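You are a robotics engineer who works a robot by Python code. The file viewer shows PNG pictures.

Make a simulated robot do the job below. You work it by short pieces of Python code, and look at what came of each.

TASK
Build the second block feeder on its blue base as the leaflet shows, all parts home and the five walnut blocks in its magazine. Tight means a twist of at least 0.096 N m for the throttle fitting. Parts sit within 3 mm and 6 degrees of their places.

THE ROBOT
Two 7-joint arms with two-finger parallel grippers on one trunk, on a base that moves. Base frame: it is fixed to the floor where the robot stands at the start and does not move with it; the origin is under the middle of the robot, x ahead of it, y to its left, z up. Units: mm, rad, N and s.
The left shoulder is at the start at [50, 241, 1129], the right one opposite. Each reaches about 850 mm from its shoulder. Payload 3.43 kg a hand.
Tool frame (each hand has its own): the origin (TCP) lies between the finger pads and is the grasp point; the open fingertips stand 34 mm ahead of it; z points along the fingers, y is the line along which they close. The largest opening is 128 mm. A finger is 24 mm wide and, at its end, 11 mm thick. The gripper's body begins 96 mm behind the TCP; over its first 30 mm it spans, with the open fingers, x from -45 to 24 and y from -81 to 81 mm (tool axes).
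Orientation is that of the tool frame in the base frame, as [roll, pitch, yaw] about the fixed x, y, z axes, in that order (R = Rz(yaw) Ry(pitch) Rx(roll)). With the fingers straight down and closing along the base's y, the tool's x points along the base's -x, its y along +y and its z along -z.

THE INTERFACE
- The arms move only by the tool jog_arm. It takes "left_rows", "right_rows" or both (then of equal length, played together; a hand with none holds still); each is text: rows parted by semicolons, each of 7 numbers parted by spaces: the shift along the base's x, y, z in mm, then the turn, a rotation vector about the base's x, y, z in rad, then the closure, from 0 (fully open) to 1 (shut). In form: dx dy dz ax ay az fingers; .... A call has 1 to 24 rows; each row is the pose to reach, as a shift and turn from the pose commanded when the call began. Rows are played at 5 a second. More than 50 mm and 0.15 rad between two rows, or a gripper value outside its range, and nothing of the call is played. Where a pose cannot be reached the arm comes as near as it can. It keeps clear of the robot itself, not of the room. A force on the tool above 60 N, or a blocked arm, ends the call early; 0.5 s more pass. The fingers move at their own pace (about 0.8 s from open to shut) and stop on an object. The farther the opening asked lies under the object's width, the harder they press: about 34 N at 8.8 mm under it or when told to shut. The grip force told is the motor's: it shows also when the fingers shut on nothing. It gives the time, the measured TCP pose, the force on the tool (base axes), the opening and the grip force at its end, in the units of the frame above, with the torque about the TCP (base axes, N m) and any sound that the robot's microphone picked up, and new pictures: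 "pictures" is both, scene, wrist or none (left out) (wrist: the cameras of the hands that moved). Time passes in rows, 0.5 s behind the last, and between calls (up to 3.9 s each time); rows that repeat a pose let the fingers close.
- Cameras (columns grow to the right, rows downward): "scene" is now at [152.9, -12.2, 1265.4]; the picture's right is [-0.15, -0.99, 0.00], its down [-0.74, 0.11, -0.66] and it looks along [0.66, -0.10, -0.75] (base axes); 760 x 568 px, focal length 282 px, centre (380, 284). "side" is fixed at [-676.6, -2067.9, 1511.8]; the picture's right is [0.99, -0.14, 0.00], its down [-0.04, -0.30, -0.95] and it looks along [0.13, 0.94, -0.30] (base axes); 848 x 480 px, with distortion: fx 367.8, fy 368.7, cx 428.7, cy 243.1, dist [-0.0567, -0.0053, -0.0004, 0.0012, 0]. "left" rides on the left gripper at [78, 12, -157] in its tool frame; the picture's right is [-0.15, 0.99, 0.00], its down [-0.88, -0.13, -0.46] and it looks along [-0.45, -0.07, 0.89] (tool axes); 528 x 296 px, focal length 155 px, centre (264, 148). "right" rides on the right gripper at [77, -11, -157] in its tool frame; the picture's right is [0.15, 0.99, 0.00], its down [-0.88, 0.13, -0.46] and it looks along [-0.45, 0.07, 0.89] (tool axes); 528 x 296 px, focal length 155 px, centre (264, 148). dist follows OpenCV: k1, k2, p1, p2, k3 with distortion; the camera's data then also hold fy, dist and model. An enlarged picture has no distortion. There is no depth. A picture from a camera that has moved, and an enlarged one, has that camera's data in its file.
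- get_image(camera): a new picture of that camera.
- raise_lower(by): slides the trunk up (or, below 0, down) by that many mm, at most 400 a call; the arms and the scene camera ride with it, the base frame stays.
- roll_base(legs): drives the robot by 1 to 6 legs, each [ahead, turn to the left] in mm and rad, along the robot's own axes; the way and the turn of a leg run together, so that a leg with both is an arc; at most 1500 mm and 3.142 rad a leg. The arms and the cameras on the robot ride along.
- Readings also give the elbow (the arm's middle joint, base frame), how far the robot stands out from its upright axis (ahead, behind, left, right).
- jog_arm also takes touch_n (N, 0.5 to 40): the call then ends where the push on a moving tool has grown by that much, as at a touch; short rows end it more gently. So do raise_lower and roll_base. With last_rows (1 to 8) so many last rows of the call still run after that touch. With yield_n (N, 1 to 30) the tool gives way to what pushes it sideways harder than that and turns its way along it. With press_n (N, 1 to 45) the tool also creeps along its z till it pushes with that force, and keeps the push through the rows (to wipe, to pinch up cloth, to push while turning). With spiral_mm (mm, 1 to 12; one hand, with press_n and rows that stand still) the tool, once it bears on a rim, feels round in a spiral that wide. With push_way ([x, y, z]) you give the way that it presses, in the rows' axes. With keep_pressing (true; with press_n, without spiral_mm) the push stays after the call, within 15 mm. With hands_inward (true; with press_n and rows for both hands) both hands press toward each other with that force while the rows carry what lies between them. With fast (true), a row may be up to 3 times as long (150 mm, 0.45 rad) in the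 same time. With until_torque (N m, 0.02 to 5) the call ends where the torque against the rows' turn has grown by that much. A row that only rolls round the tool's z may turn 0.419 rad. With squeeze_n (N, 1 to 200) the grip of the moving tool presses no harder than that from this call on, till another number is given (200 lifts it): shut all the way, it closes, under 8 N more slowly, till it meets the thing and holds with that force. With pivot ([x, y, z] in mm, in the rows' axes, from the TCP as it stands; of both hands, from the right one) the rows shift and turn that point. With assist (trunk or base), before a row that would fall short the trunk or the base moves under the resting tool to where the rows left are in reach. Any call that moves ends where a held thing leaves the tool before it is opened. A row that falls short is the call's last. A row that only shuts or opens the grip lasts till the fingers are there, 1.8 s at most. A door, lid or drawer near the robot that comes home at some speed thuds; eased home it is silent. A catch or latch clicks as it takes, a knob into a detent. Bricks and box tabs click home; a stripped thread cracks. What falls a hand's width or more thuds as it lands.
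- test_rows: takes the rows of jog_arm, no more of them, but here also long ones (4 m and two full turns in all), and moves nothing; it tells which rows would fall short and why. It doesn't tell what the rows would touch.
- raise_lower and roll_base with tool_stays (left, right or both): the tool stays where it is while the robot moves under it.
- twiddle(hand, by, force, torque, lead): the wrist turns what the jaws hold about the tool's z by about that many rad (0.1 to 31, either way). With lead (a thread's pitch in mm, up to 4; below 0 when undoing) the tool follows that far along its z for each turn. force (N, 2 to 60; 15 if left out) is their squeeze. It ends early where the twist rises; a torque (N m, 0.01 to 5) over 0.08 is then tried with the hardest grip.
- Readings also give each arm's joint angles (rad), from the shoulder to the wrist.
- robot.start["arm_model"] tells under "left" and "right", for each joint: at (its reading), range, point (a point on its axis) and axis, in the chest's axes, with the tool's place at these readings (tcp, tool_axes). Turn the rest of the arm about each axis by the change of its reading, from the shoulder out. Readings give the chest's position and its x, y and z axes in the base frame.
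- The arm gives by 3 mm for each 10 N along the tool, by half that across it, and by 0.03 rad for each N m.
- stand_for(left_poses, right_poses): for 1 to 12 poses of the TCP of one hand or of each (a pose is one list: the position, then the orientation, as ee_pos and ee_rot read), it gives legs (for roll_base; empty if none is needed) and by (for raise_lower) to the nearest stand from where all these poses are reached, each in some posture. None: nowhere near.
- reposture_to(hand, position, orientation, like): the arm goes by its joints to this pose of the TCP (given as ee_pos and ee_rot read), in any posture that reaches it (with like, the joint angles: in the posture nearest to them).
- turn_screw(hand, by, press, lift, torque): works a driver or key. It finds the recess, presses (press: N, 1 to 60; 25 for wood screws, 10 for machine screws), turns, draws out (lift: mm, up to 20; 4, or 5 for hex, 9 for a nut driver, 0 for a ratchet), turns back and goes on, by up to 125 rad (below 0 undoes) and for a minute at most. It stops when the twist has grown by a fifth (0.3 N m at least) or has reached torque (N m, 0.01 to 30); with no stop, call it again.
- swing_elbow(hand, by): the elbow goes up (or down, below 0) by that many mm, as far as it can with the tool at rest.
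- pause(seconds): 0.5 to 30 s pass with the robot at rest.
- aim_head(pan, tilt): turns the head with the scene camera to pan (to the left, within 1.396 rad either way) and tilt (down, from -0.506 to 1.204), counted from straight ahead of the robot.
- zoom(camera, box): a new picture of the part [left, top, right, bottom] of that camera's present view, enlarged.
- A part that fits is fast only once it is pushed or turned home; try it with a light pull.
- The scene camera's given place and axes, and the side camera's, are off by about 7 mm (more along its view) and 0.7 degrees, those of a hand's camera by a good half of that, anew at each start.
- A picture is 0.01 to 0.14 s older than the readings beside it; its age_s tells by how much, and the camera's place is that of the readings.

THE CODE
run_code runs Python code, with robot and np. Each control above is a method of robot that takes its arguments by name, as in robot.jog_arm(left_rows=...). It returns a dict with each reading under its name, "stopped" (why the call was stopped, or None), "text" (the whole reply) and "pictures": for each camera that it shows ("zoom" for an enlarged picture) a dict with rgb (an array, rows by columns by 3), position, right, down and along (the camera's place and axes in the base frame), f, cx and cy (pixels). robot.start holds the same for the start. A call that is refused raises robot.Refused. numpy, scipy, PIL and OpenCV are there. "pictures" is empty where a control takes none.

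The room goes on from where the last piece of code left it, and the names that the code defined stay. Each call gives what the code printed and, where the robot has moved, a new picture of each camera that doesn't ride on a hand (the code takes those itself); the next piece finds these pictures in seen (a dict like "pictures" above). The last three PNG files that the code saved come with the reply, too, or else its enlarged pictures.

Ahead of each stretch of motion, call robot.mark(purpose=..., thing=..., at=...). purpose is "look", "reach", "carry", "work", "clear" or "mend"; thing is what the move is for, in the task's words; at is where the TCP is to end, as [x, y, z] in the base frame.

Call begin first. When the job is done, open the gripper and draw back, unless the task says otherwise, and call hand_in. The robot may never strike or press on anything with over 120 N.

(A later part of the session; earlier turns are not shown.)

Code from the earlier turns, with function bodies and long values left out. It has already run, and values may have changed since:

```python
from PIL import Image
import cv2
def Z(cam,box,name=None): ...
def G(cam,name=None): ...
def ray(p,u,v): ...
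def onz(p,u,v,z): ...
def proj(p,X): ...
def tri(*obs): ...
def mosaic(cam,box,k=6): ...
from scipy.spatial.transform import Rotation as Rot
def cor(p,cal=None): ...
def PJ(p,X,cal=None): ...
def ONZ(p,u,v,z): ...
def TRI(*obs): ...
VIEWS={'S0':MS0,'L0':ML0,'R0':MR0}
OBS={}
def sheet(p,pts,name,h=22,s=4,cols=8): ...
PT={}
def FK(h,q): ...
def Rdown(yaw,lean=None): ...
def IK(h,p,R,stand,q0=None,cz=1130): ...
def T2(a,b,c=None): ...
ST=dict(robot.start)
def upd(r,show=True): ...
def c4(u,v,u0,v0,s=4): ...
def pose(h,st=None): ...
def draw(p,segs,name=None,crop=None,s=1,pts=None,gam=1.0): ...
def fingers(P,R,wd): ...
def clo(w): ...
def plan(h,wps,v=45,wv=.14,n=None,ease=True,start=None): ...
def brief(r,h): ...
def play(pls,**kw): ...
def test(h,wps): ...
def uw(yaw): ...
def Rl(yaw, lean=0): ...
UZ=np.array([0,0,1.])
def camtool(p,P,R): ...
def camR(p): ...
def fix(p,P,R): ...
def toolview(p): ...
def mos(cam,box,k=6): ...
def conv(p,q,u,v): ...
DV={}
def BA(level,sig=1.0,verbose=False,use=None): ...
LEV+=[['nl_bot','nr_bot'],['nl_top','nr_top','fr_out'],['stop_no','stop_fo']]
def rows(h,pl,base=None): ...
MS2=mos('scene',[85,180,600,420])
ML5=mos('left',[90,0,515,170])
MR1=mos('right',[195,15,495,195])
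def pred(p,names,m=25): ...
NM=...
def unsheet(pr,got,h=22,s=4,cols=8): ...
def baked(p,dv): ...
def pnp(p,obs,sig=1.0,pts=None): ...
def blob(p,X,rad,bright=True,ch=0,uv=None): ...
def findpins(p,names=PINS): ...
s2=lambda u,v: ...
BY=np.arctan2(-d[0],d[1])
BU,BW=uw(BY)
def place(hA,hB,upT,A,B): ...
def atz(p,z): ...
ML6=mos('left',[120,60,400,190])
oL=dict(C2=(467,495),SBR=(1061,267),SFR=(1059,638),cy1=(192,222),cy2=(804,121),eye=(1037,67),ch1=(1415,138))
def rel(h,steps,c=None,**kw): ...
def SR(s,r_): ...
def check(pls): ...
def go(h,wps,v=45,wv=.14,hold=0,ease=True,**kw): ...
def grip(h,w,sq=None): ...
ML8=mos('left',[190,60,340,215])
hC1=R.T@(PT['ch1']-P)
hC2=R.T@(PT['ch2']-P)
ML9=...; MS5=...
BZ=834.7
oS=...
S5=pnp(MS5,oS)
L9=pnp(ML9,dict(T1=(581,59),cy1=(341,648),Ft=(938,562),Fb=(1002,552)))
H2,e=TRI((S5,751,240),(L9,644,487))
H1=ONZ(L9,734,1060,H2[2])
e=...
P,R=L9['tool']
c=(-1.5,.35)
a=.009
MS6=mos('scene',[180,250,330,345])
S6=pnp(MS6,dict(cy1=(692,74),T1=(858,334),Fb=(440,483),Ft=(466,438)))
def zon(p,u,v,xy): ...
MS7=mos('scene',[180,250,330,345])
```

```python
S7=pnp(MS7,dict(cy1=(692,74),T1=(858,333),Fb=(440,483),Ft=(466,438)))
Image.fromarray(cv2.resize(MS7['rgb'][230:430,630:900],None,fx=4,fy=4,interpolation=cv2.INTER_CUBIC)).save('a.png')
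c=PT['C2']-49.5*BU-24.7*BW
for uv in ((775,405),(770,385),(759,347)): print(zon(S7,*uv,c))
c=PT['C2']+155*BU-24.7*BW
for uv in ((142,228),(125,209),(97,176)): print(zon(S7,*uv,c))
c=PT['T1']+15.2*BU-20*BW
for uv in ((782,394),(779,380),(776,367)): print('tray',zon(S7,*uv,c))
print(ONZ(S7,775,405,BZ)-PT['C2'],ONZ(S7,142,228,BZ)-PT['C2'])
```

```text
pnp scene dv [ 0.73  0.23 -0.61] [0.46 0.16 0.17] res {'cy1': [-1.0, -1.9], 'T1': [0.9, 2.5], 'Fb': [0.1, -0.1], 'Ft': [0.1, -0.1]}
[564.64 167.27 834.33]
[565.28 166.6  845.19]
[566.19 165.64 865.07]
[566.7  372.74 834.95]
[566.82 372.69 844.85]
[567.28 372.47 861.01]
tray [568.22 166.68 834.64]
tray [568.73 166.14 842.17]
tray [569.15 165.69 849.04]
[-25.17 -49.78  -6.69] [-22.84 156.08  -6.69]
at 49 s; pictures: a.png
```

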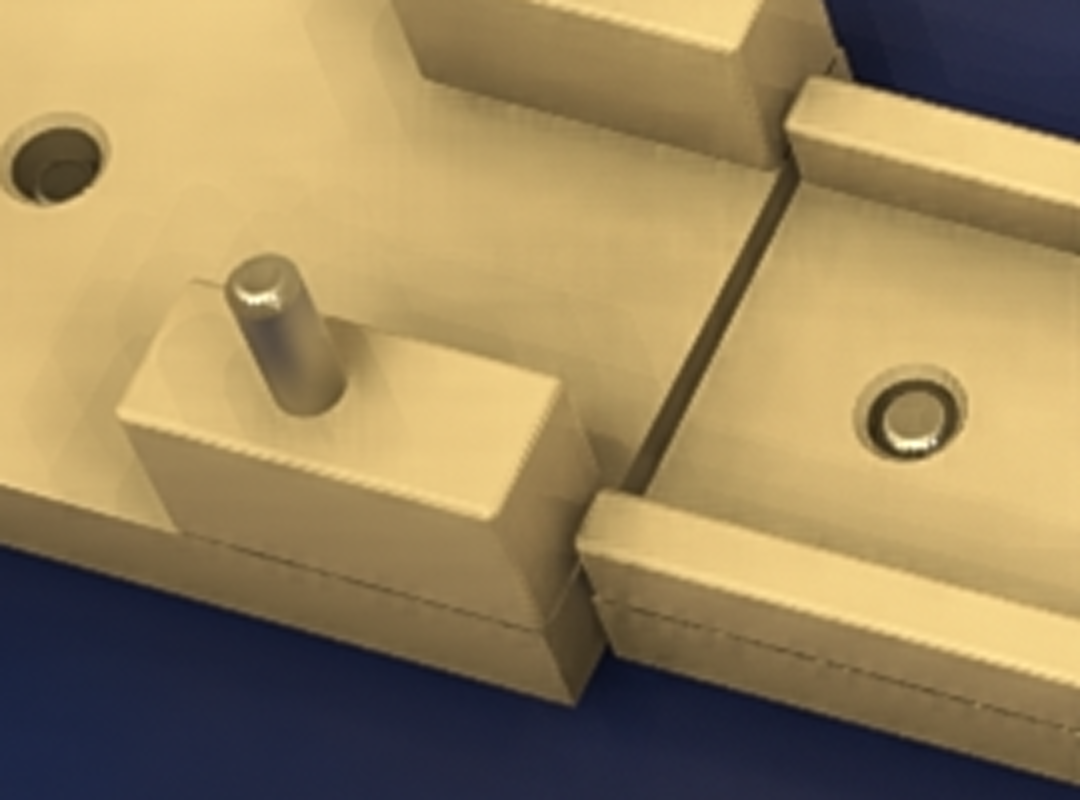

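```python
LEV[10]=['th1','th2'];LEV.append(['ch1','ch2'])
VIEWS.update(L6=ML6,L8=ML8,S5=MS5,L9=ML9)
OBS['L6']=dict(oL);OBS['L8']=dict(ch2=(400,124),ch1=(492,701),w1=(112,553))
OBS['S5']={k:v for k,v in oS.items() if k not in('T1','T2')};OBS['S5'].update(Fb=(560,484),Ft=(586,439),C2h=(751,240),qf=(644,93),qn=(568,203),qf2=(870,153),qn2=(802,269))
OBS['L9']=dict(T1=(581,59),cy1=(341,648),Ft=(938,562),Fb=(1002,552),C2h=(644,487),qf=(562,731),qn=(783,696),qf2=(458,266),qn2=(733,214))
old={k:v.copy() for k,v in PT.items()}
BA(LEV,verbose=NM+['th1','nl_bot','fk','Fb','Ft'])
S2b=baked(MS2,DV['S2']);R1b=baked(MR1,DV['R1']);L6b=baked(ML6,DV['L6']);L5b=baked(ML5,DV['L5'])
def crop(p,X,h=130,s=3,gam=.55):
    u,v=PJ(p,X);u0,v0=int(u-h),int(v-h)
    M=np.array([[s,0,-s*u0+(s-1)/2],[0,s,-s*v0+(s-1)/2]],float)
    t=cv2.warpAffine(p['rgb'],M,(int(2*h*s),int(2*h*s)),flags=cv2.INTER_CUBIC)
    q=dict(p);q['rgb']=(255*(t/255.)**gam).astype(np.uint8);q['f']=p['f']*s;q['cx']=(p['cx']-u0)*s;q['cy']=(p['cy']-v0)*s
    return q
def save(name,*ps):
    H=max(p['rgb'].shape[0] if isinstance(p,dict) else p.shape[0] for p in ps)
    ims=[p['rgb'] if isinstance(p,dict) else p for p in ps]
    Image.fromarray(np.hstack([np.pad(i,((0,H-i.shape[0]),(0,0),(0,0))) for i in ims])).save(name)
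X1=[537,17,835];X2=[527,-64,835]
K1=[crop(S2b,X1,130,2),crop(R1b,X1,87,3),crop(L5b,X1,130,2)];K2=[crop(S2b,X2,130,2),crop(R1b,X2,87,3),crop(L6b,X2,130,2)]
save('a.png',*K1);save('b.png',*K2)
```

```text
S0 rms 0.47 dv [ 0.36 -0.18 -0.68] [-0.2   0.56 -0.12] {}
L0 rms 0.5 dv [ 0.3  -0.24 -0.17] [-0.2  -0.48 -0.51] {}
R0 rms 0.39 dv [0.33 0.03 0.11] [-0.42  0.56  1.09] {}
S1 rms 0.38 dv [ 0.1  -0.27  0.18] [ 0.49  0.08 -0.03] {}
L1 rms 0.47 dv [-0.    0.04 -0.1 ] [ 0.05  0.54 -0.06] {}
R0b rms 0.22 dv [ 0.15 -0.04  0.09] [ 0.33  0.71 -0.02] {}
L2 rms 0.34 dv [-0.1  -0.29  0.22] [ 0.46 -0.24  0.21] {}
S2 rms 0.24 dv [ 0.69 -0.09 -0.14] [-0.04 -0.11 -0.06] {}
L5 rms 0.24 dv [ 0.34  0.31 -0.32] [-0.12  0.77 -0.46] {}
R1 rms 0.19 dv [ 0.27 -0.15  0.11] [ 0.29 -0.13 -0.21] {}
L6 rms 0.47 dv [-0.19 -0.01 -0.43] [ 0.    0.17 -0.72] {}
L8 rms 0.28 dv [-0.06  0.05  0.41] [-0.03 -0.05  0.04] {}
S5 rms 0.34 dv [ 0.56 -0.1  -0.68] [ 0.3   0.34 -0.15] {}
L9 rms 0.21 dv [-0.21 -0.64 -0.03] [ 0.41 -0.01  0.37] {}
fingers [11.44  0.77 33.87] [[-0.1, 1.2], [0.5, 1.4], [-0.0, -0.1], [-0.5, -1.9], [0.2, 0.2], [0.1, -1.7], [-0.6, -0.7], [-1.7, 2.8], [-3.5, 0.4], [-2.3, -0.6], [-0.5, -1.1], [-1.9, 6.6], [-1.4, 0.3], [0.1, 4.8], [0.8, -0.4], [0.2, -2.8]]
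scene [ 4.09  5.55 -3.19] [ 8.2  -3.07 -5.18] sd [0.69 0.67 0.64] [1.35 1.1  0.99]
left [-4.46 -0.47  1.89] [-2.44  5.6   8.86] sd [0.25 0.36 0.66] [1.24 1.05 0.92]
right [-3.19 -2.95 -2.98] [3.09 0.15 2.72] sd [0.28 0.44 0.76] [1.42 0.96 1.02]
A1 [573.91 499.34 841.67] [0.53 0.65 0.72]
A2 [614.05 498.65 841.6 ] [0.54 0.66 0.73]
B1 [572.6  426.21 841.62] [0.47 0.56 0.72]
B2 [612.6  425.51 841.61] [0.49 0.57 0.72]
C1 [591.53 349.67 841.63] [0.43 0.48 0.72]
C2 [589.31 217.04 841.64] [0.34 0.36 0.71]
Fb [517.42 244.76 834.74] [0.38 0.44 0.92]
Ft [531.25 244.35 835.39] [0.38 0.44 0.94]
SBL [628.82 538.06 838.58] [0.58 0.73 0.73]
SBR [620.77  75.1  838.6 ] [0.31 0.3  0.7 ]
SFL [510.59 540.15 838.61] [0.56 0.71 0.72]
SFR [502.65  77.1  838.58] [0.3  0.31 0.71]
T1 [588.06 150.77 841.66] [0.31 0.32 0.71]
T2 [587.27 100.73 841.65] [0.33 0.33 0.71]
V1 [527.01 504.68 841.71] [0.53 0.66 0.72]
V2 [525.43 412.37 841.69] [0.46 0.54 0.72]
br1 [517.38  14.97 826.96] [0.44 0.33 0.93]
br2 [510.1  -52.31 826.94] [0.43 0.33 0.92]
ch1 [631.03   1.94 829.44] [0.32 0.32 0.72]
ch2 [ 619.15 -130.1   829.39] [0.36 0.34 0.73]
col1a [ 549.83 -131.85  909.19] [0.36 0.33 0.74]
col1b [ 528.1  -163.75  909.24] [0.37 0.34 0.74]
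cy1 [661.46 237.7  841.86] [0.37 0.4  0.72]
cy2 [659.61 121.54 841.89] [0.33 0.33 0.72]
eye [658.86  78.03 833.65] [0.33 0.32 0.73]
fk [ 724.04 -712.53  848.3 ] [0.71 0.52 0.94]
k1 [689.65 -29.37 856.75] [0.53 0.41 0.87]
k2 [ 688.49 -117.33  856.72] [0.55 0.42 0.87]
nl_bot [ 866.67 -765.1   820.78] [0.78 0.56 1.03]
nut [701.93  52.91 834.35] [0.5  0.39 0.83]
th1 [ 893.74 -781.57  828.32] [0.82 0.56 0.99]
vh1 [673.51 502.93 827.99] [1.77 1.89 1.83]
vp1 [683.84 487.7  851.99] [0.66 0.82 0.86]
vp2 [702.87 459.45 851.99] [0.7  0.8  0.86]
w1 [689.42 -73.31 860.23] [0.42 0.35 0.8 ]
w2 [ 687.88 -161.41  860.2 ] [0.5  0.4  0.81]
at 49 s; pictures: a.png, b.png
```

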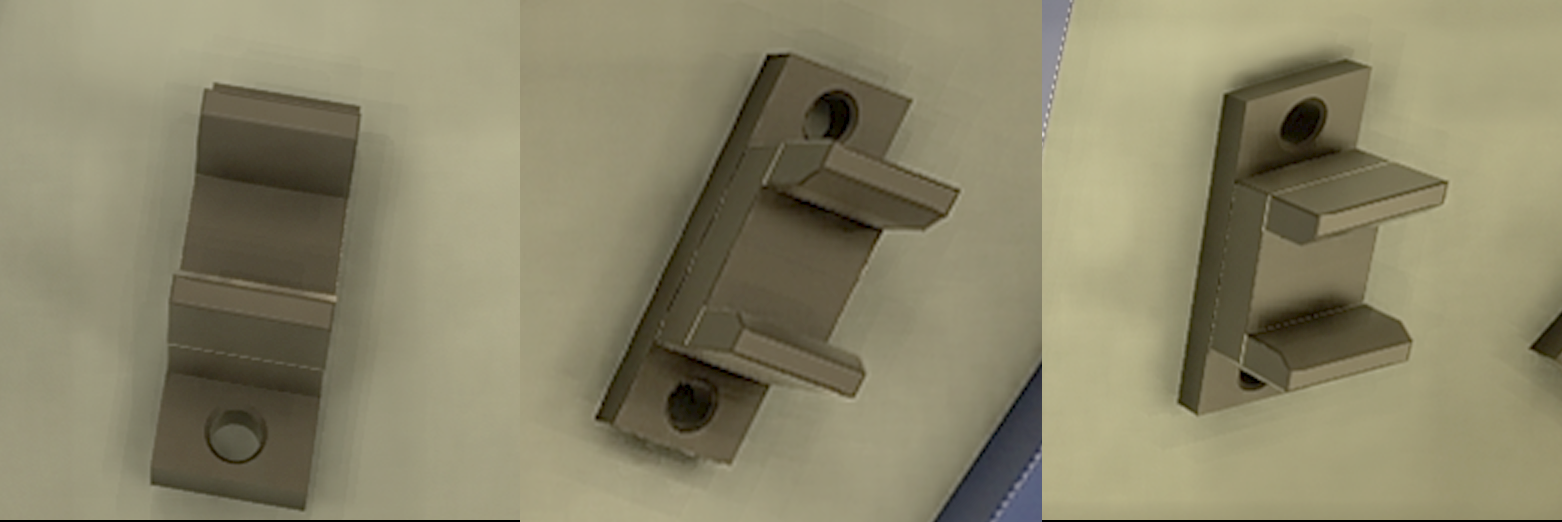

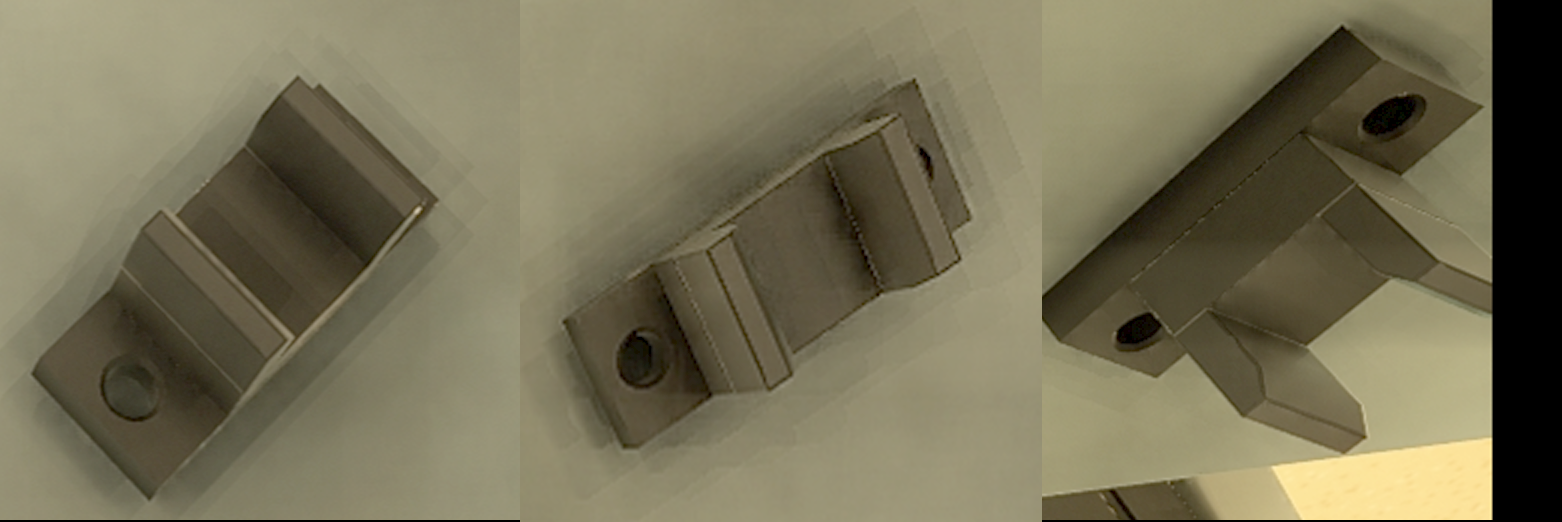

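```python
TZ=819.5;BZ=835.0
n1,e=TRI((K1[0],236,434),(K1[1],311,117));f1,e2=TRI((K1[1],172,405),(K1[2],261,121));print(n1,f1,e,e2,np.linalg.norm(n1-f1))
c1=(n1+f1)/2;d=f1-n1;y1=np.arctan2(d[1],d[0]);u,w=uw(y1);print(c1,y1)
for s,q in (((333,327),(316,142)),((172,303),(440,190)),((204,89),(335,397)),((359,113),(215,349)),((324,369),(260,147)),((342,197),(185,308)),((306,504),(272,54))):
    X,e=TRI((K1[0],*s),(K1[1],*q));print(X,e,(X-c1)@w,(X-c1)@u,X[2]-TZ)
n2,e=TRI((K2[0],131,387),(K2[2],96,331));f2,e2=TRI((K2[1],123,357),(K2[2],350,117));print(n2,f2,e,e2,np.linalg.norm(n2-f2))
c2=(n2+f2)/2;d=f2-n2;y2=np.arctan2(d[1],d[0]);print(c2,y2)
stand=(250.3,-40,.27)
for nm,p,yaw in (('c1',atz(c1,TZ+38),y1),('c1',atz(c1,TZ+38),y1+np.pi),('c2',atz(c2,TZ+38),y2),('c2',atz(c2,TZ+38),y2+np.pi),('A',[594,499,BZ+38],0),('A',[594,499,BZ+38],np.pi)):
    print(nm,yaw,*IK('left',p,Rl(yaw),stand,ST['left_joint angles']))
P,R=pose('left')
for c,y in ((c1,y1),(c2,y2)):
    try: check({'left':plan('left',[(P+45*UZ,),(atz(c,TZ+110),Rl(y)),(atz(c,TZ+38),)])});print('ok')
    except Exception as ex: print(ex)
```

```text
[517.09  14.86 827.52] [557.37  19.39 827.68] [0.1, 0.1] [0.1, 0.1] 40.54328458617107
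[537.23  17.13 827.6 ] 0.11194355424905697
[524.56   5.71 854.75] [0.1, 0.1] -13.861447395768943 -9.926624451259146 35.25044538112638
[522.31  25.28 854.13] [0.2, 0.2] -13.920540770169515 9.768318105558171 34.62698327615249
[549.88  28.68 853.98] [0.0, 0.0] 13.85975810585627 10.06551619758017 34.48040350294639
[551.78   9.02 854.69] [0.1, 0.1] 13.555635279161297 -9.6843812344532 35.1948857925081
[525.01   6.07 837.65] [0.1, 0.1] -13.379012817349972 -9.624432564336846 18.148508385858122
[546.93   8.99 838.07] [0.2, 0.2] 8.726711006315739 -9.165640842195748 18.568995618774125
[512.02   4.81 825.8 ] [0.6, 0.6] -26.42765921052359 -9.428296625717946 6.299159276981982
[509.84 -51.93 827.56] [543.59 -74.05 827.4 ] [0.2, 0.2] [0.2, 0.2] 40.35728281190403
[526.72 -62.99 827.48] -0.5802193515036483
c1 0.11194355424905697 [ 1.75  0.12 -1.84  2.02 -1.51  1.27 -1.43] 0.0007704889397073619
c1 3.25353620783885 [ 1.75  0.12 -1.84  2.02 -1.51  1.27  1.71] 0.0007859114227170033
c2 -0.5802193515036483 [ 1.74 -0.14 -1.8   1.85 -1.48  1.29 -2.03] 0.001158953051574755
c2 2.5613733020861447 [ 1.74 -0.14 -1.8   1.85 -1.48  1.29  1.11] 0.001158879780369298
A 0 [ 1.62  1.17 -1.7   1.58 -1.57  1.48 -2.98] 9.857855553803676
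A 3.141592653589793 [ 1.87  1.14 -2.04  1.55 -1.44  1.38  0.1 ] 0.0005554088694663671
ok
ok
at 49 s; pictures: scene, side
```

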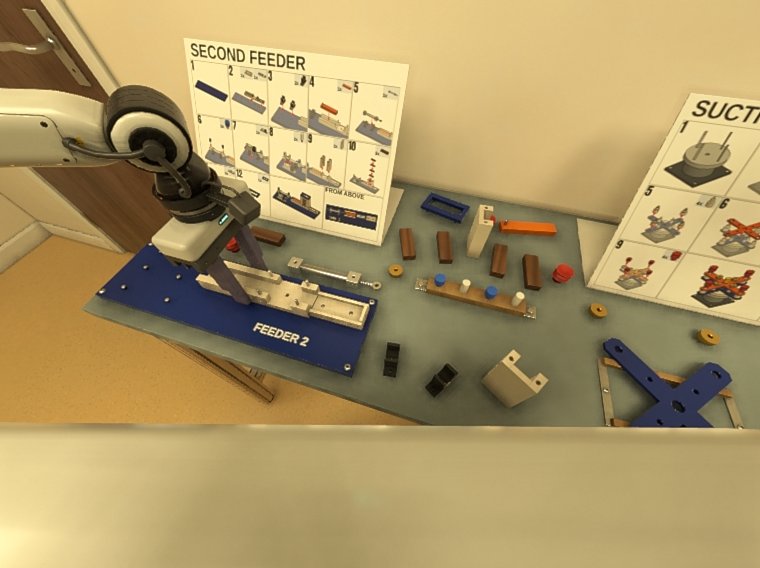

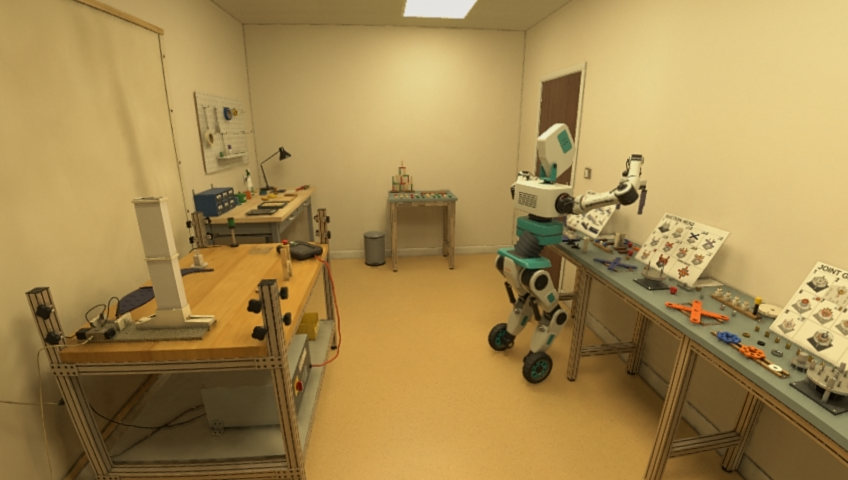

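```python
P,R=pose('left')
robot.mark(purpose='clear',thing='guide channel (step 2)',at=(P+50*UZ).tolist())
r=grip('left',62)
Rk=Rl(y1+np.pi/2);Pk=atz(c1,TZ+45)
robot.mark(purpose='reach',thing='first clip (step 3)',at=Pk.tolist())
r=go('left',[(P+[0,-2,42],),([560,140,935],Rl(1.62),clo(50)),(Pk+[0,6,48],Rk,clo(42)),(Pk+[0,0,22],),(Pk,)])
ML10=mos('left',[215,90,315,170]);P,R=pose('left')
def clipm(c,yaw,z0):
    u,w=uw(yaw);S=[];f=lambda a,b,h:atz(c,z0+h)+a*w+b*u
    for (a0,a1,h) in ((-26.5,26.5,8),(-13.8,-10.8,35),(10.8,13.8,35),(-13.8,13.8,18)):
        q=[f(a0,-10,h),f(a1,-10,h),f(a1,10,h),f(a0,10,h)];S+=[(q[i],q[(i+1)%4],(0,255,0)) for i in range(4)]
    return S
draw(ML10,fingers(P,R,ST['left_width'])+clipm(c1,y1,TZ),'a.png',s=2,gam=.6);
```

```text
t=50.6 left pos [590.4 281.3 876.9] rot [3.139, -0.001, -1.586] F [0.1, 0.8, -0.3] T [-0.06, 0.01, -0.01] w 61.6 g 0.1 q [1.871, 0.866, -1.99, 1.993, -1.466, 1.325, -0.785] elbow [371.8, 480.6, 1184.3] chest [250.8, -40.2, 1129.4] stopped: None
   >> left joints allow a turn about the tool's z of: [2.094, -3.84]
t=53.4 left pos [536.9  19.2 864.2] rot [3.141, -0.001, -1.456] F [0.6, 0.3, -0.2] T [0.02, 0.01, 0.01] w 41.7 g 0.0 q [1.866, 0.099, -1.901, 2.026, -1.424, 1.178, 0.12] elbow [519.8, 295.6, 1213.8] chest [251.2, -40.6, 1126.7] stopped: None
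   >> left joints allow a turn about the tool's z of: [3.142, -3.142]
   err [-0.33  2.07 -0.3 ] [-1.06  0.48  2.85] rows 11
at 53 s; pictures: scene, side, a.png
```

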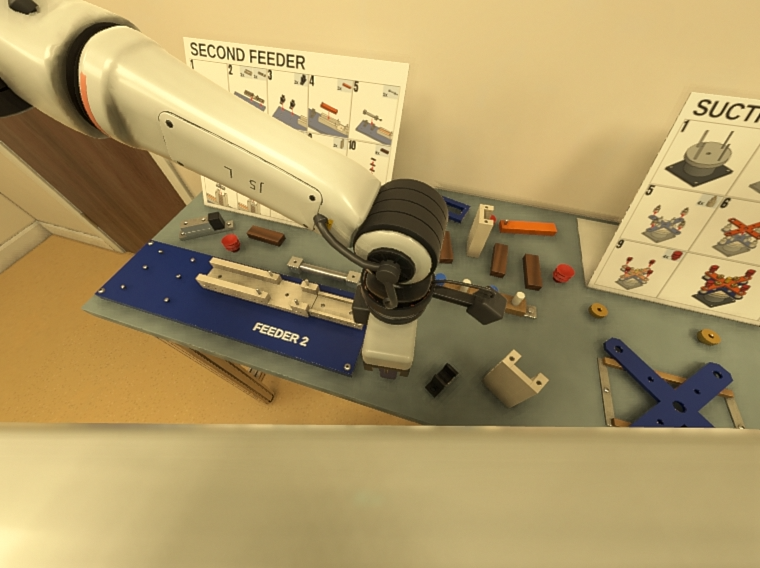

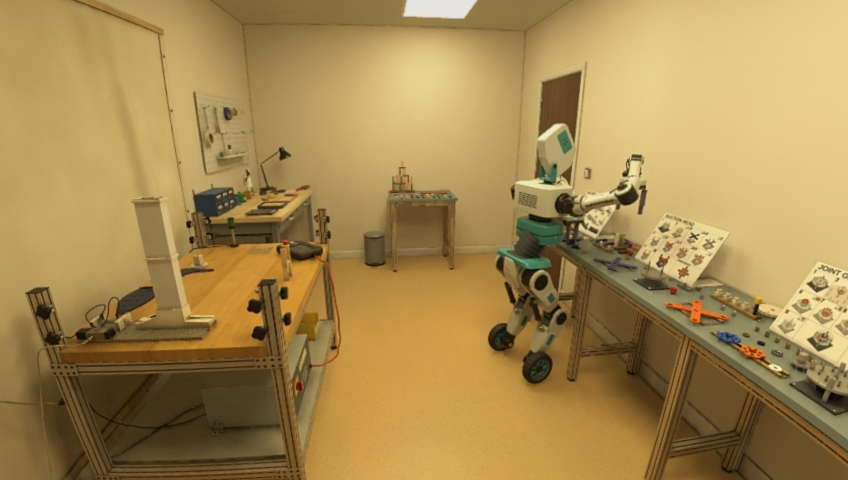

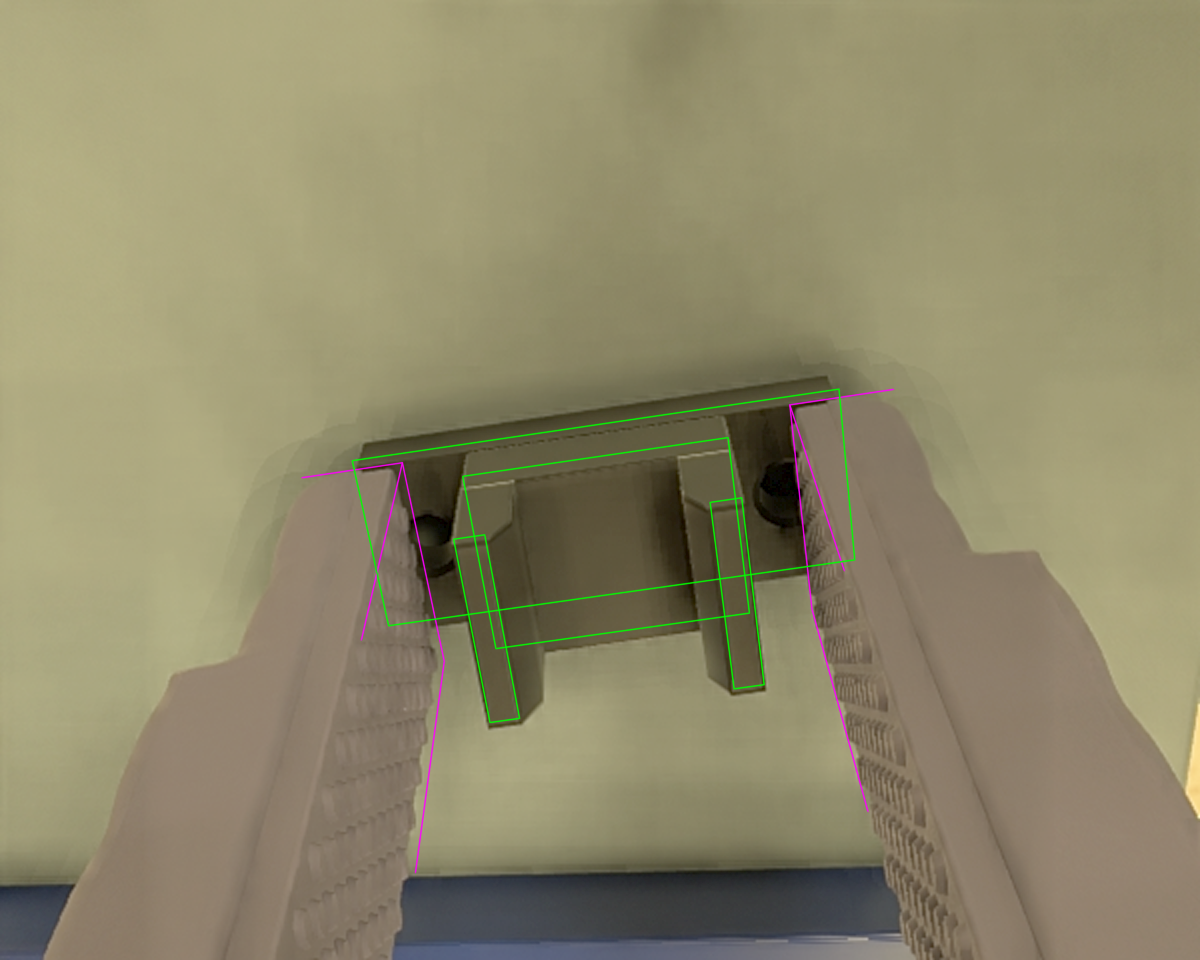

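```python
def px2(u,v,s=2): return ((u+.5)/s-.5,(v+.5)/s-.5)
P,R=ML10['tool']
Q=np.array([R.T@(ONZ(ML10,*px2(*uv),TZ+34.7)-P) for uv in ((454,541),(489,728),(743,503),(766,691))]);print(Q,Q.mean(0))
hx=Q.mean(0)[0];hz=Q.mean(0)[2]+34.7   # clip's bottom centre in the tool frame
r=grip('left',16)
def clip_target(A1,A2,hx,hz,zb):
    return place(np.array([hx,20.,hz]),np.array([hx,-20.,hz]),[0,0,-1],atz(A1,zb),atz(A2,zb))
Pp,Rp=clip_target(PT['A1'],PT['A2'],hx,hz,847);print(Pp,Rot.from_matrix(Rp).as_euler('xyz'))
if 25<ST['left_width']<29:
    P,R=pose('left')
    robot.mark(purpose='carry',thing='first clip (step 3)',at=(Pp-12*UZ).tolist())
    r=go('left',[(P+[0,4,45],R),([555,180,938],),([582,420,935],Rp),(Pp+[0,-6,20],Rp),(Pp,Rp)])
    ML11=mos('left',[170,20,380,170]);MS8=mos('scene',[90,225,217,320])
    Image.fromarray((255*(ML11['rgb']/255.)**.65).astype(np.uint8)).save('a.png');Image.fromarray(cv2.resize((255*(MS8['rgb']/255.)**.65).astype(np.uint8),None,fx=2,fy=2,interpolation=cv2.INTER_CUBIC)).save('b.png')
```

```text
[[ 11.77 -13.87  10.  ]
 [ -8.7  -14.13   9.98]
 [ 11.33  13.85  10.02]
 [ -8.9   13.83  10.  ]] [ 1.38 -0.08 10.  ]
t=53.9 left pos [536.9  19.2 864.2] rot [3.141, -0.001, -1.456] F [0.1, -1.1, -0.9] T [0.06, 0.0, 0.01] w 27.2 g 34.0 q [1.866, 0.099, -1.901, 2.026, -1.426, 1.176, 0.12] elbow [519.8, 295.6, 1213.8] chest [251.2, -40.7, 1126.7] stopped: None
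   >> left joints allow a turn about the tool's z of: [3.142, -3.142]
[594.   500.37 891.7 ] [-3.14  0.   -1.59]
t=57.6 left pos [596.7 500.1 888.8] rot [-3.138, -0.003, -1.585] F [0.6, 0.8, 0.0] T [-0.01, 0.02, -0.01] w 27.1 g 33.9 q [1.862, 1.136, -1.979, 1.534, -1.44, 1.431, -1.497] elbow [300.0, 510.3, 1163.2] chest [251.1, -41.0, 1127.5] stopped: None
   >> left joints allow a turn about the tool's z of: [1.396, -4.538]
   err [ 2.7  -0.27 -2.9 ] [-3.06 -3.54  3.1 ] rows 16
at 58 s; pictures: scene, side, a.png, b.png
```

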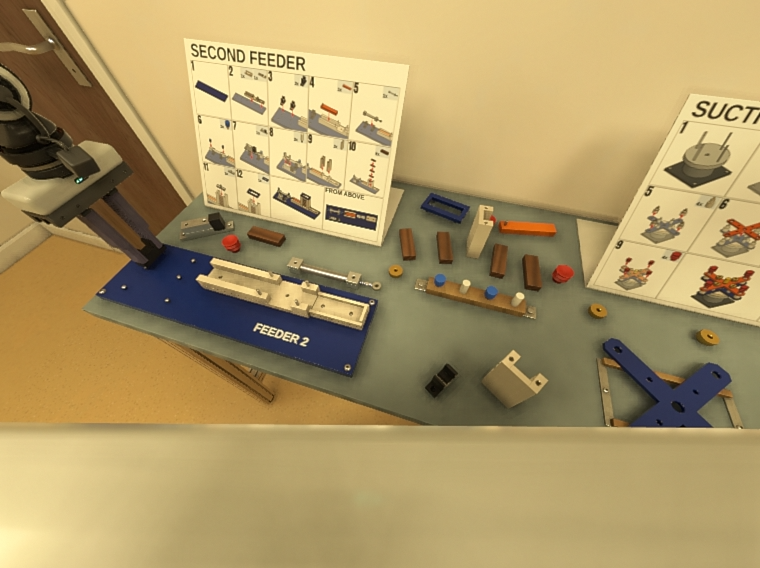

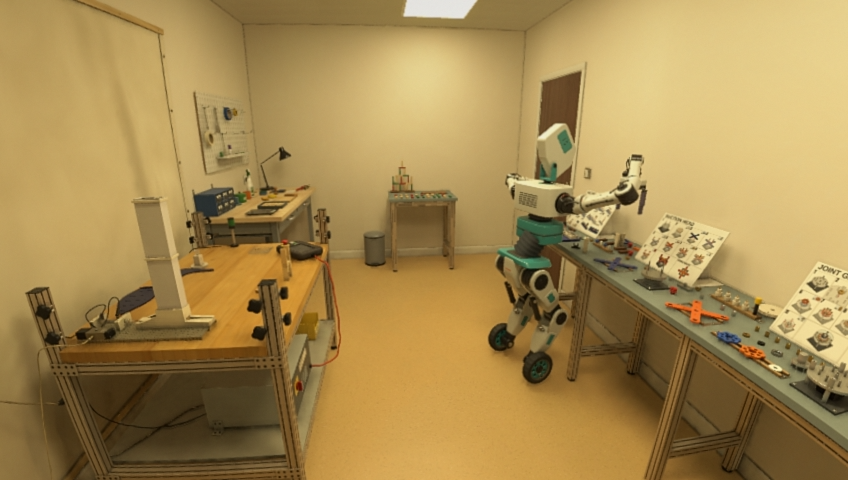

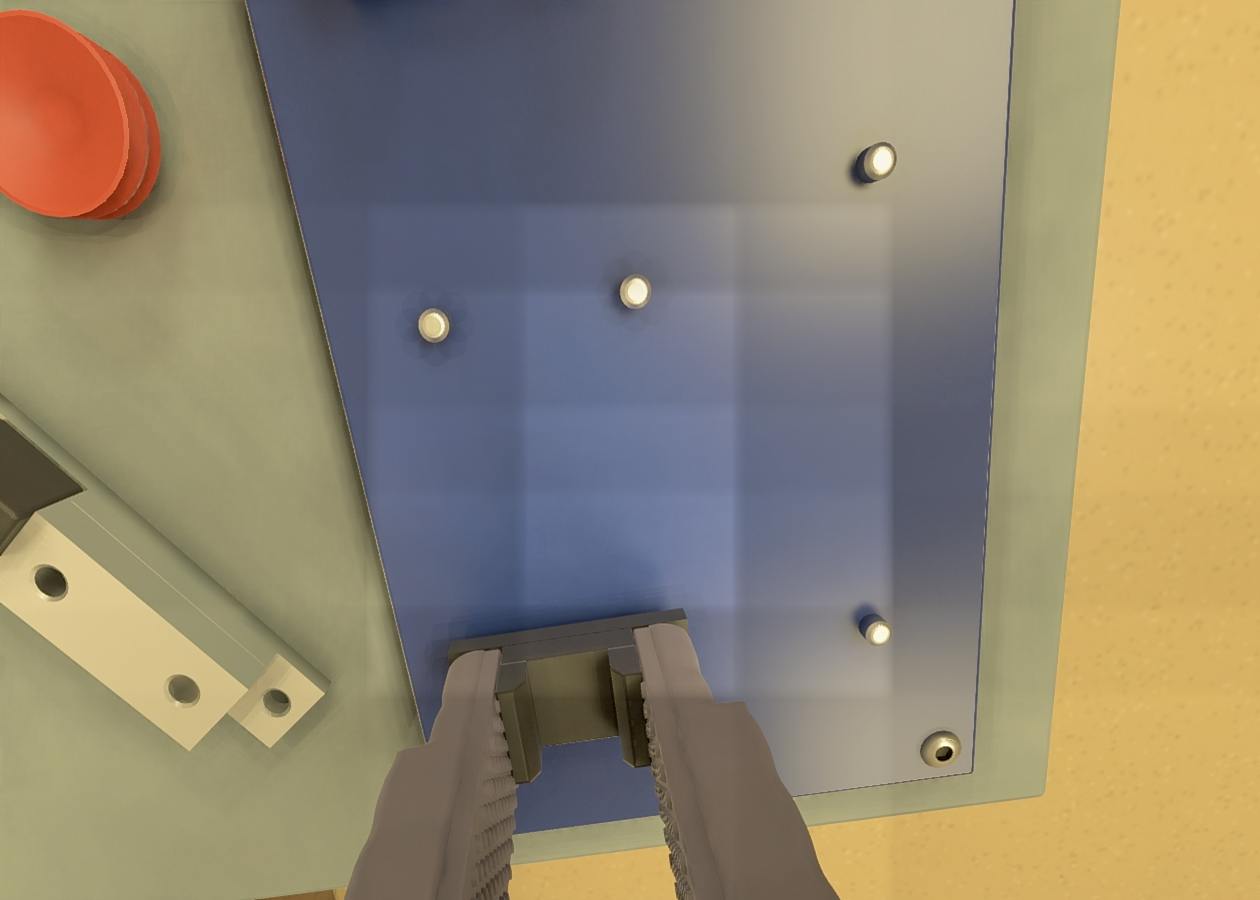

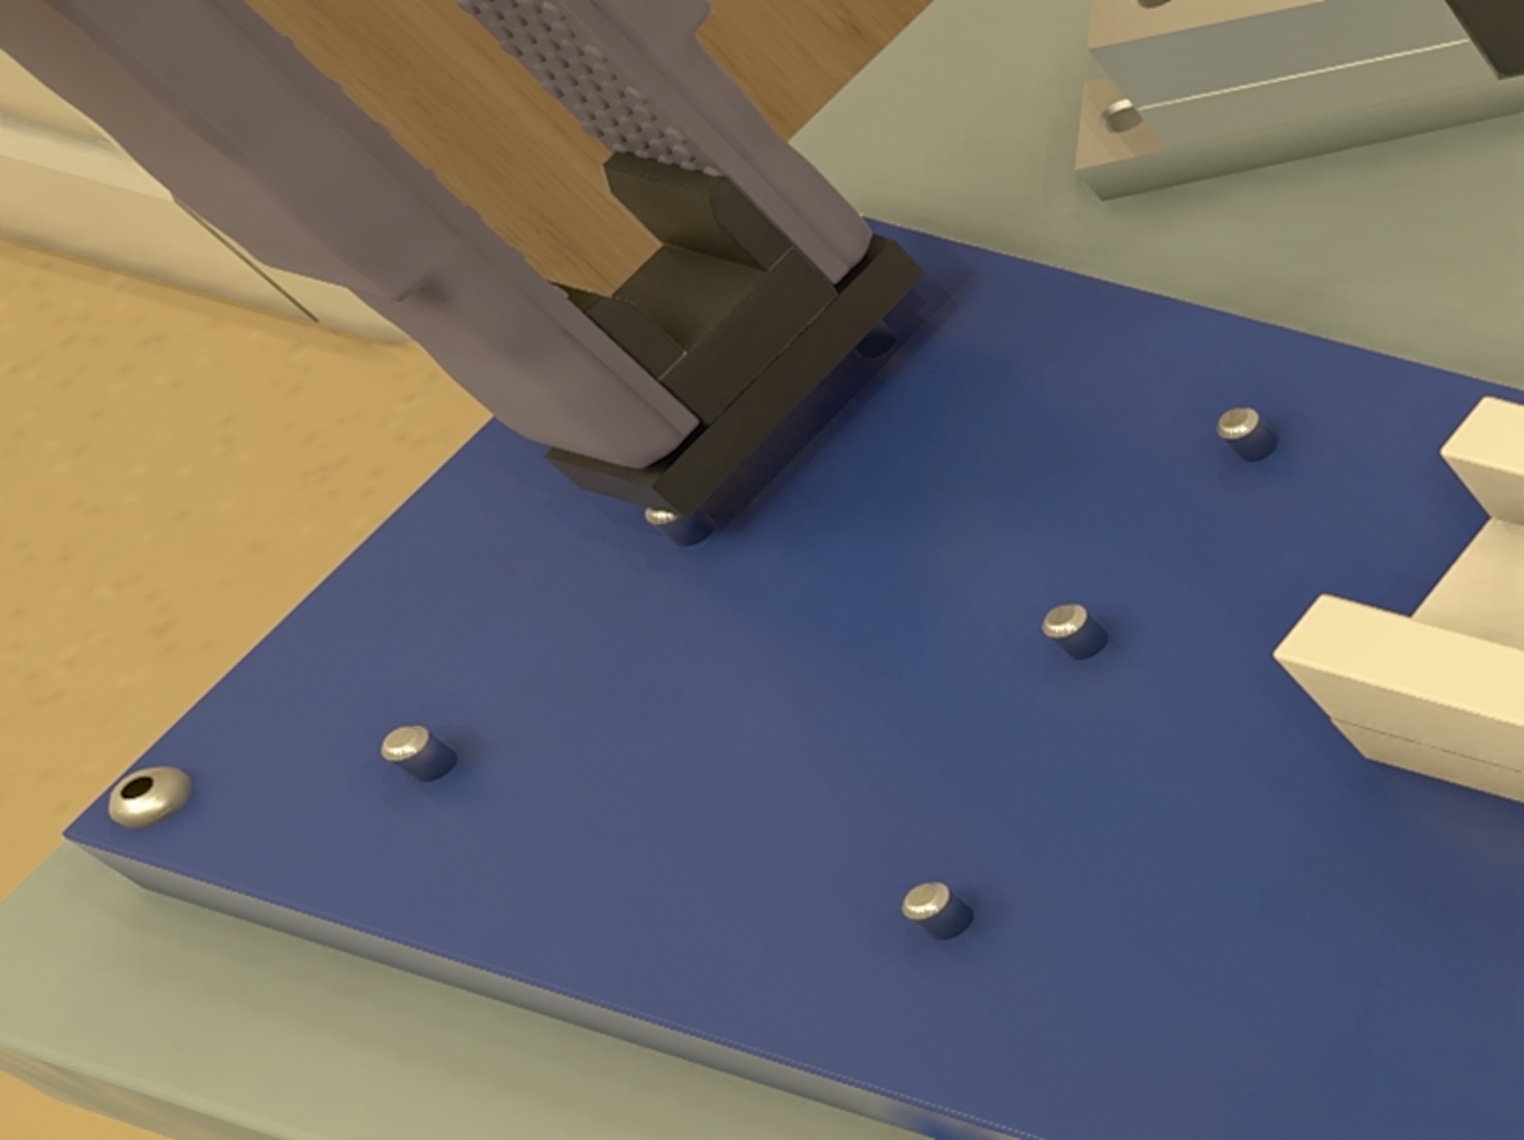

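```python
oL11=dict(B1=(636,291),B2=(434,325),V2=(880,161),V1=(877,633),SFL=(944,752),vp1=(182,691),vp2=(50,583),vh1=(277,702))
oS8={k:px2(*v) for k,v in dict(V1=(406,743),V2=(926,901),B1=(1065,622),B2=(1238,424),SFL=(137,789)).items()}
L11=pnp(ML11,oL11);S8=pnp(MS8,oS8)
a,e=TRI((L11,448,641),(S8,*px2(924,271)));b,e2=TRI((L11,685,609),(S8,*px2(686,516)));print(a,b,e,e2,np.linalg.norm(a-b))
d=a-b;yy=np.arctan2(d[1],d[0]);cc=(a+b)/2+10*uw(yy)[0];print(cc-(PT['A1']+PT['A2'])/2,yy-BY)
P,R=L11['tool'];print(P,P+R@np.array([hx,0,hz])-(PT['A1']+PT['A2'])/2,Rot.from_matrix(R@Rp.T).as_rotvec())
```

```text
pnp left dv [-0.09  0.93 -0.97] [-0.8  -0.58  1.46] res {'B1': [0.0, 0.6], 'B2': [1.0, 0.8], 'V2': [-0.6, -0.6], 'V1': [1.3, -0.1], 'SFL': [-0.6, 0.6], 'vp1': [0.3, -0.8], 'vp2': [-1.0, -0.9], 'vh1': [-0.4, 0.5]}
pnp scene dv [ 0.21 -0.07  0.17] [0.07 0.14 0.21] res {'V1': [-0.4, 0.0], 'V2': [0.5, -0.0], 'B1': [-0.1, -0.1], 'B2': [-0.0, 0.4], 'SFL': [0.1, -0.3]}
[623.3  488.29 847.02] [570.88 489.57 846.89] [0.5, 0.5] [0.3, 0.3] 52.431734368146465
[ 3.36 -0.07  5.32] -0.007218617619801353
[597.24 500.56 890.27] [3.35 0.03 3.94] [-0. -0.  0.]
at 58 s; pictures: none, as the robot has not moved
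```

```python
r=rel('left',[(-2.5,0,-.5),(-3.35,0,-2),(-3.35,0,-5),(-3.35,0,-8),(-3.35,0,-11),(-3.35,0,-13),(-3.35,0,-15)],touch_n=10)
MS9=mos('scene',[90,225,217,320]);Image.fromarray(cv2.resize((255*(MS9['rgb']/255.)**.65).astype(np.uint8),None,fx=1.5,fy=1.5,interpolation=cv2.INTER_CUBIC)).save('b.png')
```

```text
t=59.2 left pos [593.2 500.4 880.4] rot [-3.138, -0.003, -1.585] F [3.6, 0.4, 5.8] T [0.05, 0.04, 0.01] w 27.1 g 33.4 q [1.843, 1.148, -1.981, 1.546, -1.452, 1.408, -1.494] elbow [298.3, 509.6, 1160.2] chest [251.4, -41.4, 1127.6] stopped: None
   >> left joints allow a turn about the tool's z of: [1.396, -4.538] | heard: snap
at 59 s; pictures: scene, side, b.png
```

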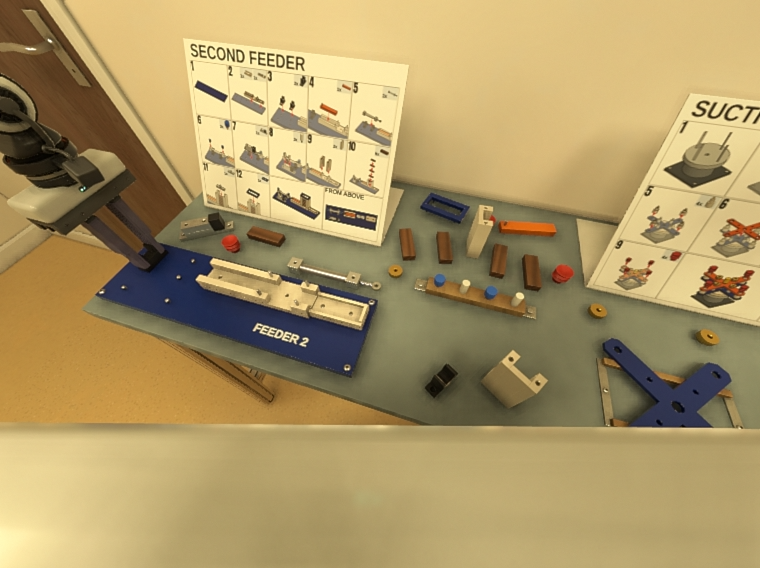

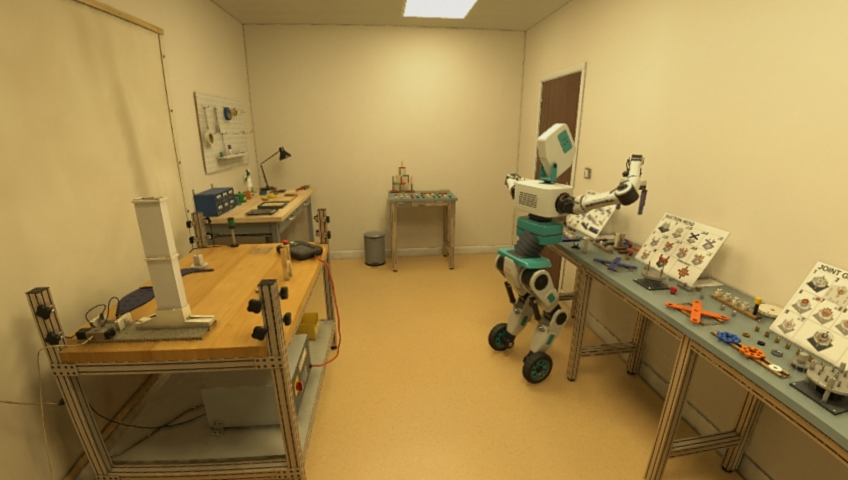

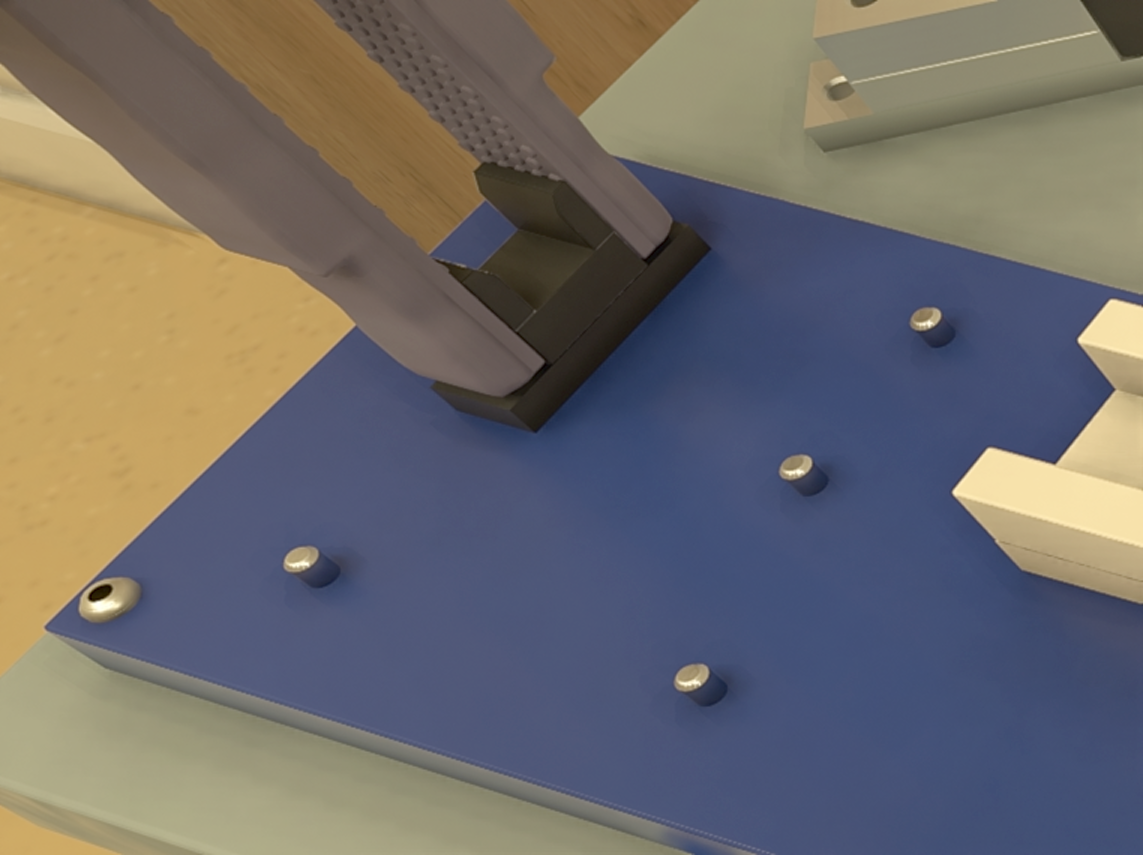

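```python
P,R=pose('left')
robot.mark(purpose='clear',thing='first clip (step 3)',at=(P+45*UZ).tolist())
r=rel('left',[(0,0,2)],c=clo(40))
Rk=Rl(y2+np.pi/2);Pk=atz(c2,TZ+45)
robot.mark(purpose='reach',thing='second clip (step 3)',at=Pk.tolist())
r=go('left',[(P+[0,-3,42],),([565,250,938],Rl(1.35)),([535,-10,930],Rl(1.03),clo(42)),(Pk+[0,2,36],Rk,clo(42)),(Pk+[0,0,18],),(Pk,)])
ML12=mos('left',[215,90,315,170]);P,R=pose('left')
draw(ML12,fingers(P,R,ST['left_width'])+clipm(c2,y2,TZ),'a.png',s=2,gam=.6);
```

```text
t=60.0 left pos [591.7 500.5 877.9] rot [-3.14, -0.003, -1.585] F [0.9, -0.2, 0.1] T [-0.04, 0.01, 0.01] w 40.0 g 0.1 q [1.843, 1.154, -1.983, 1.553, -1.456, 1.41, -1.492] elbow [293.8, 506.9, 1157.4] chest [251.0, -41.0, 1127.5] stopped: None
   >> left joints allow a turn about the tool's z of: [1.396, -4.538]
t=64.4 left pos [527.4 -63.6 864.9] rot [3.139, -0.001, -2.152] F [-0.5, -0.1, 0.2] T [0.0, 0.0, -0.03] w 40.9 g 0.1 q [1.829, -0.159, -1.833, 1.85, -1.395, 1.215, -0.482] elbow [537.9, 222.0, 1201.4] chest [251.1, -41.0, 1127.5] stopped: None
   >> left joints allow a turn about the tool's z of: [2.443, -2.793]
   err [ 0.68 -0.61  0.4 ] [ 0.59  2.72 -0.99] rows 19
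at 64 s; pictures: scene, side, a.png
```

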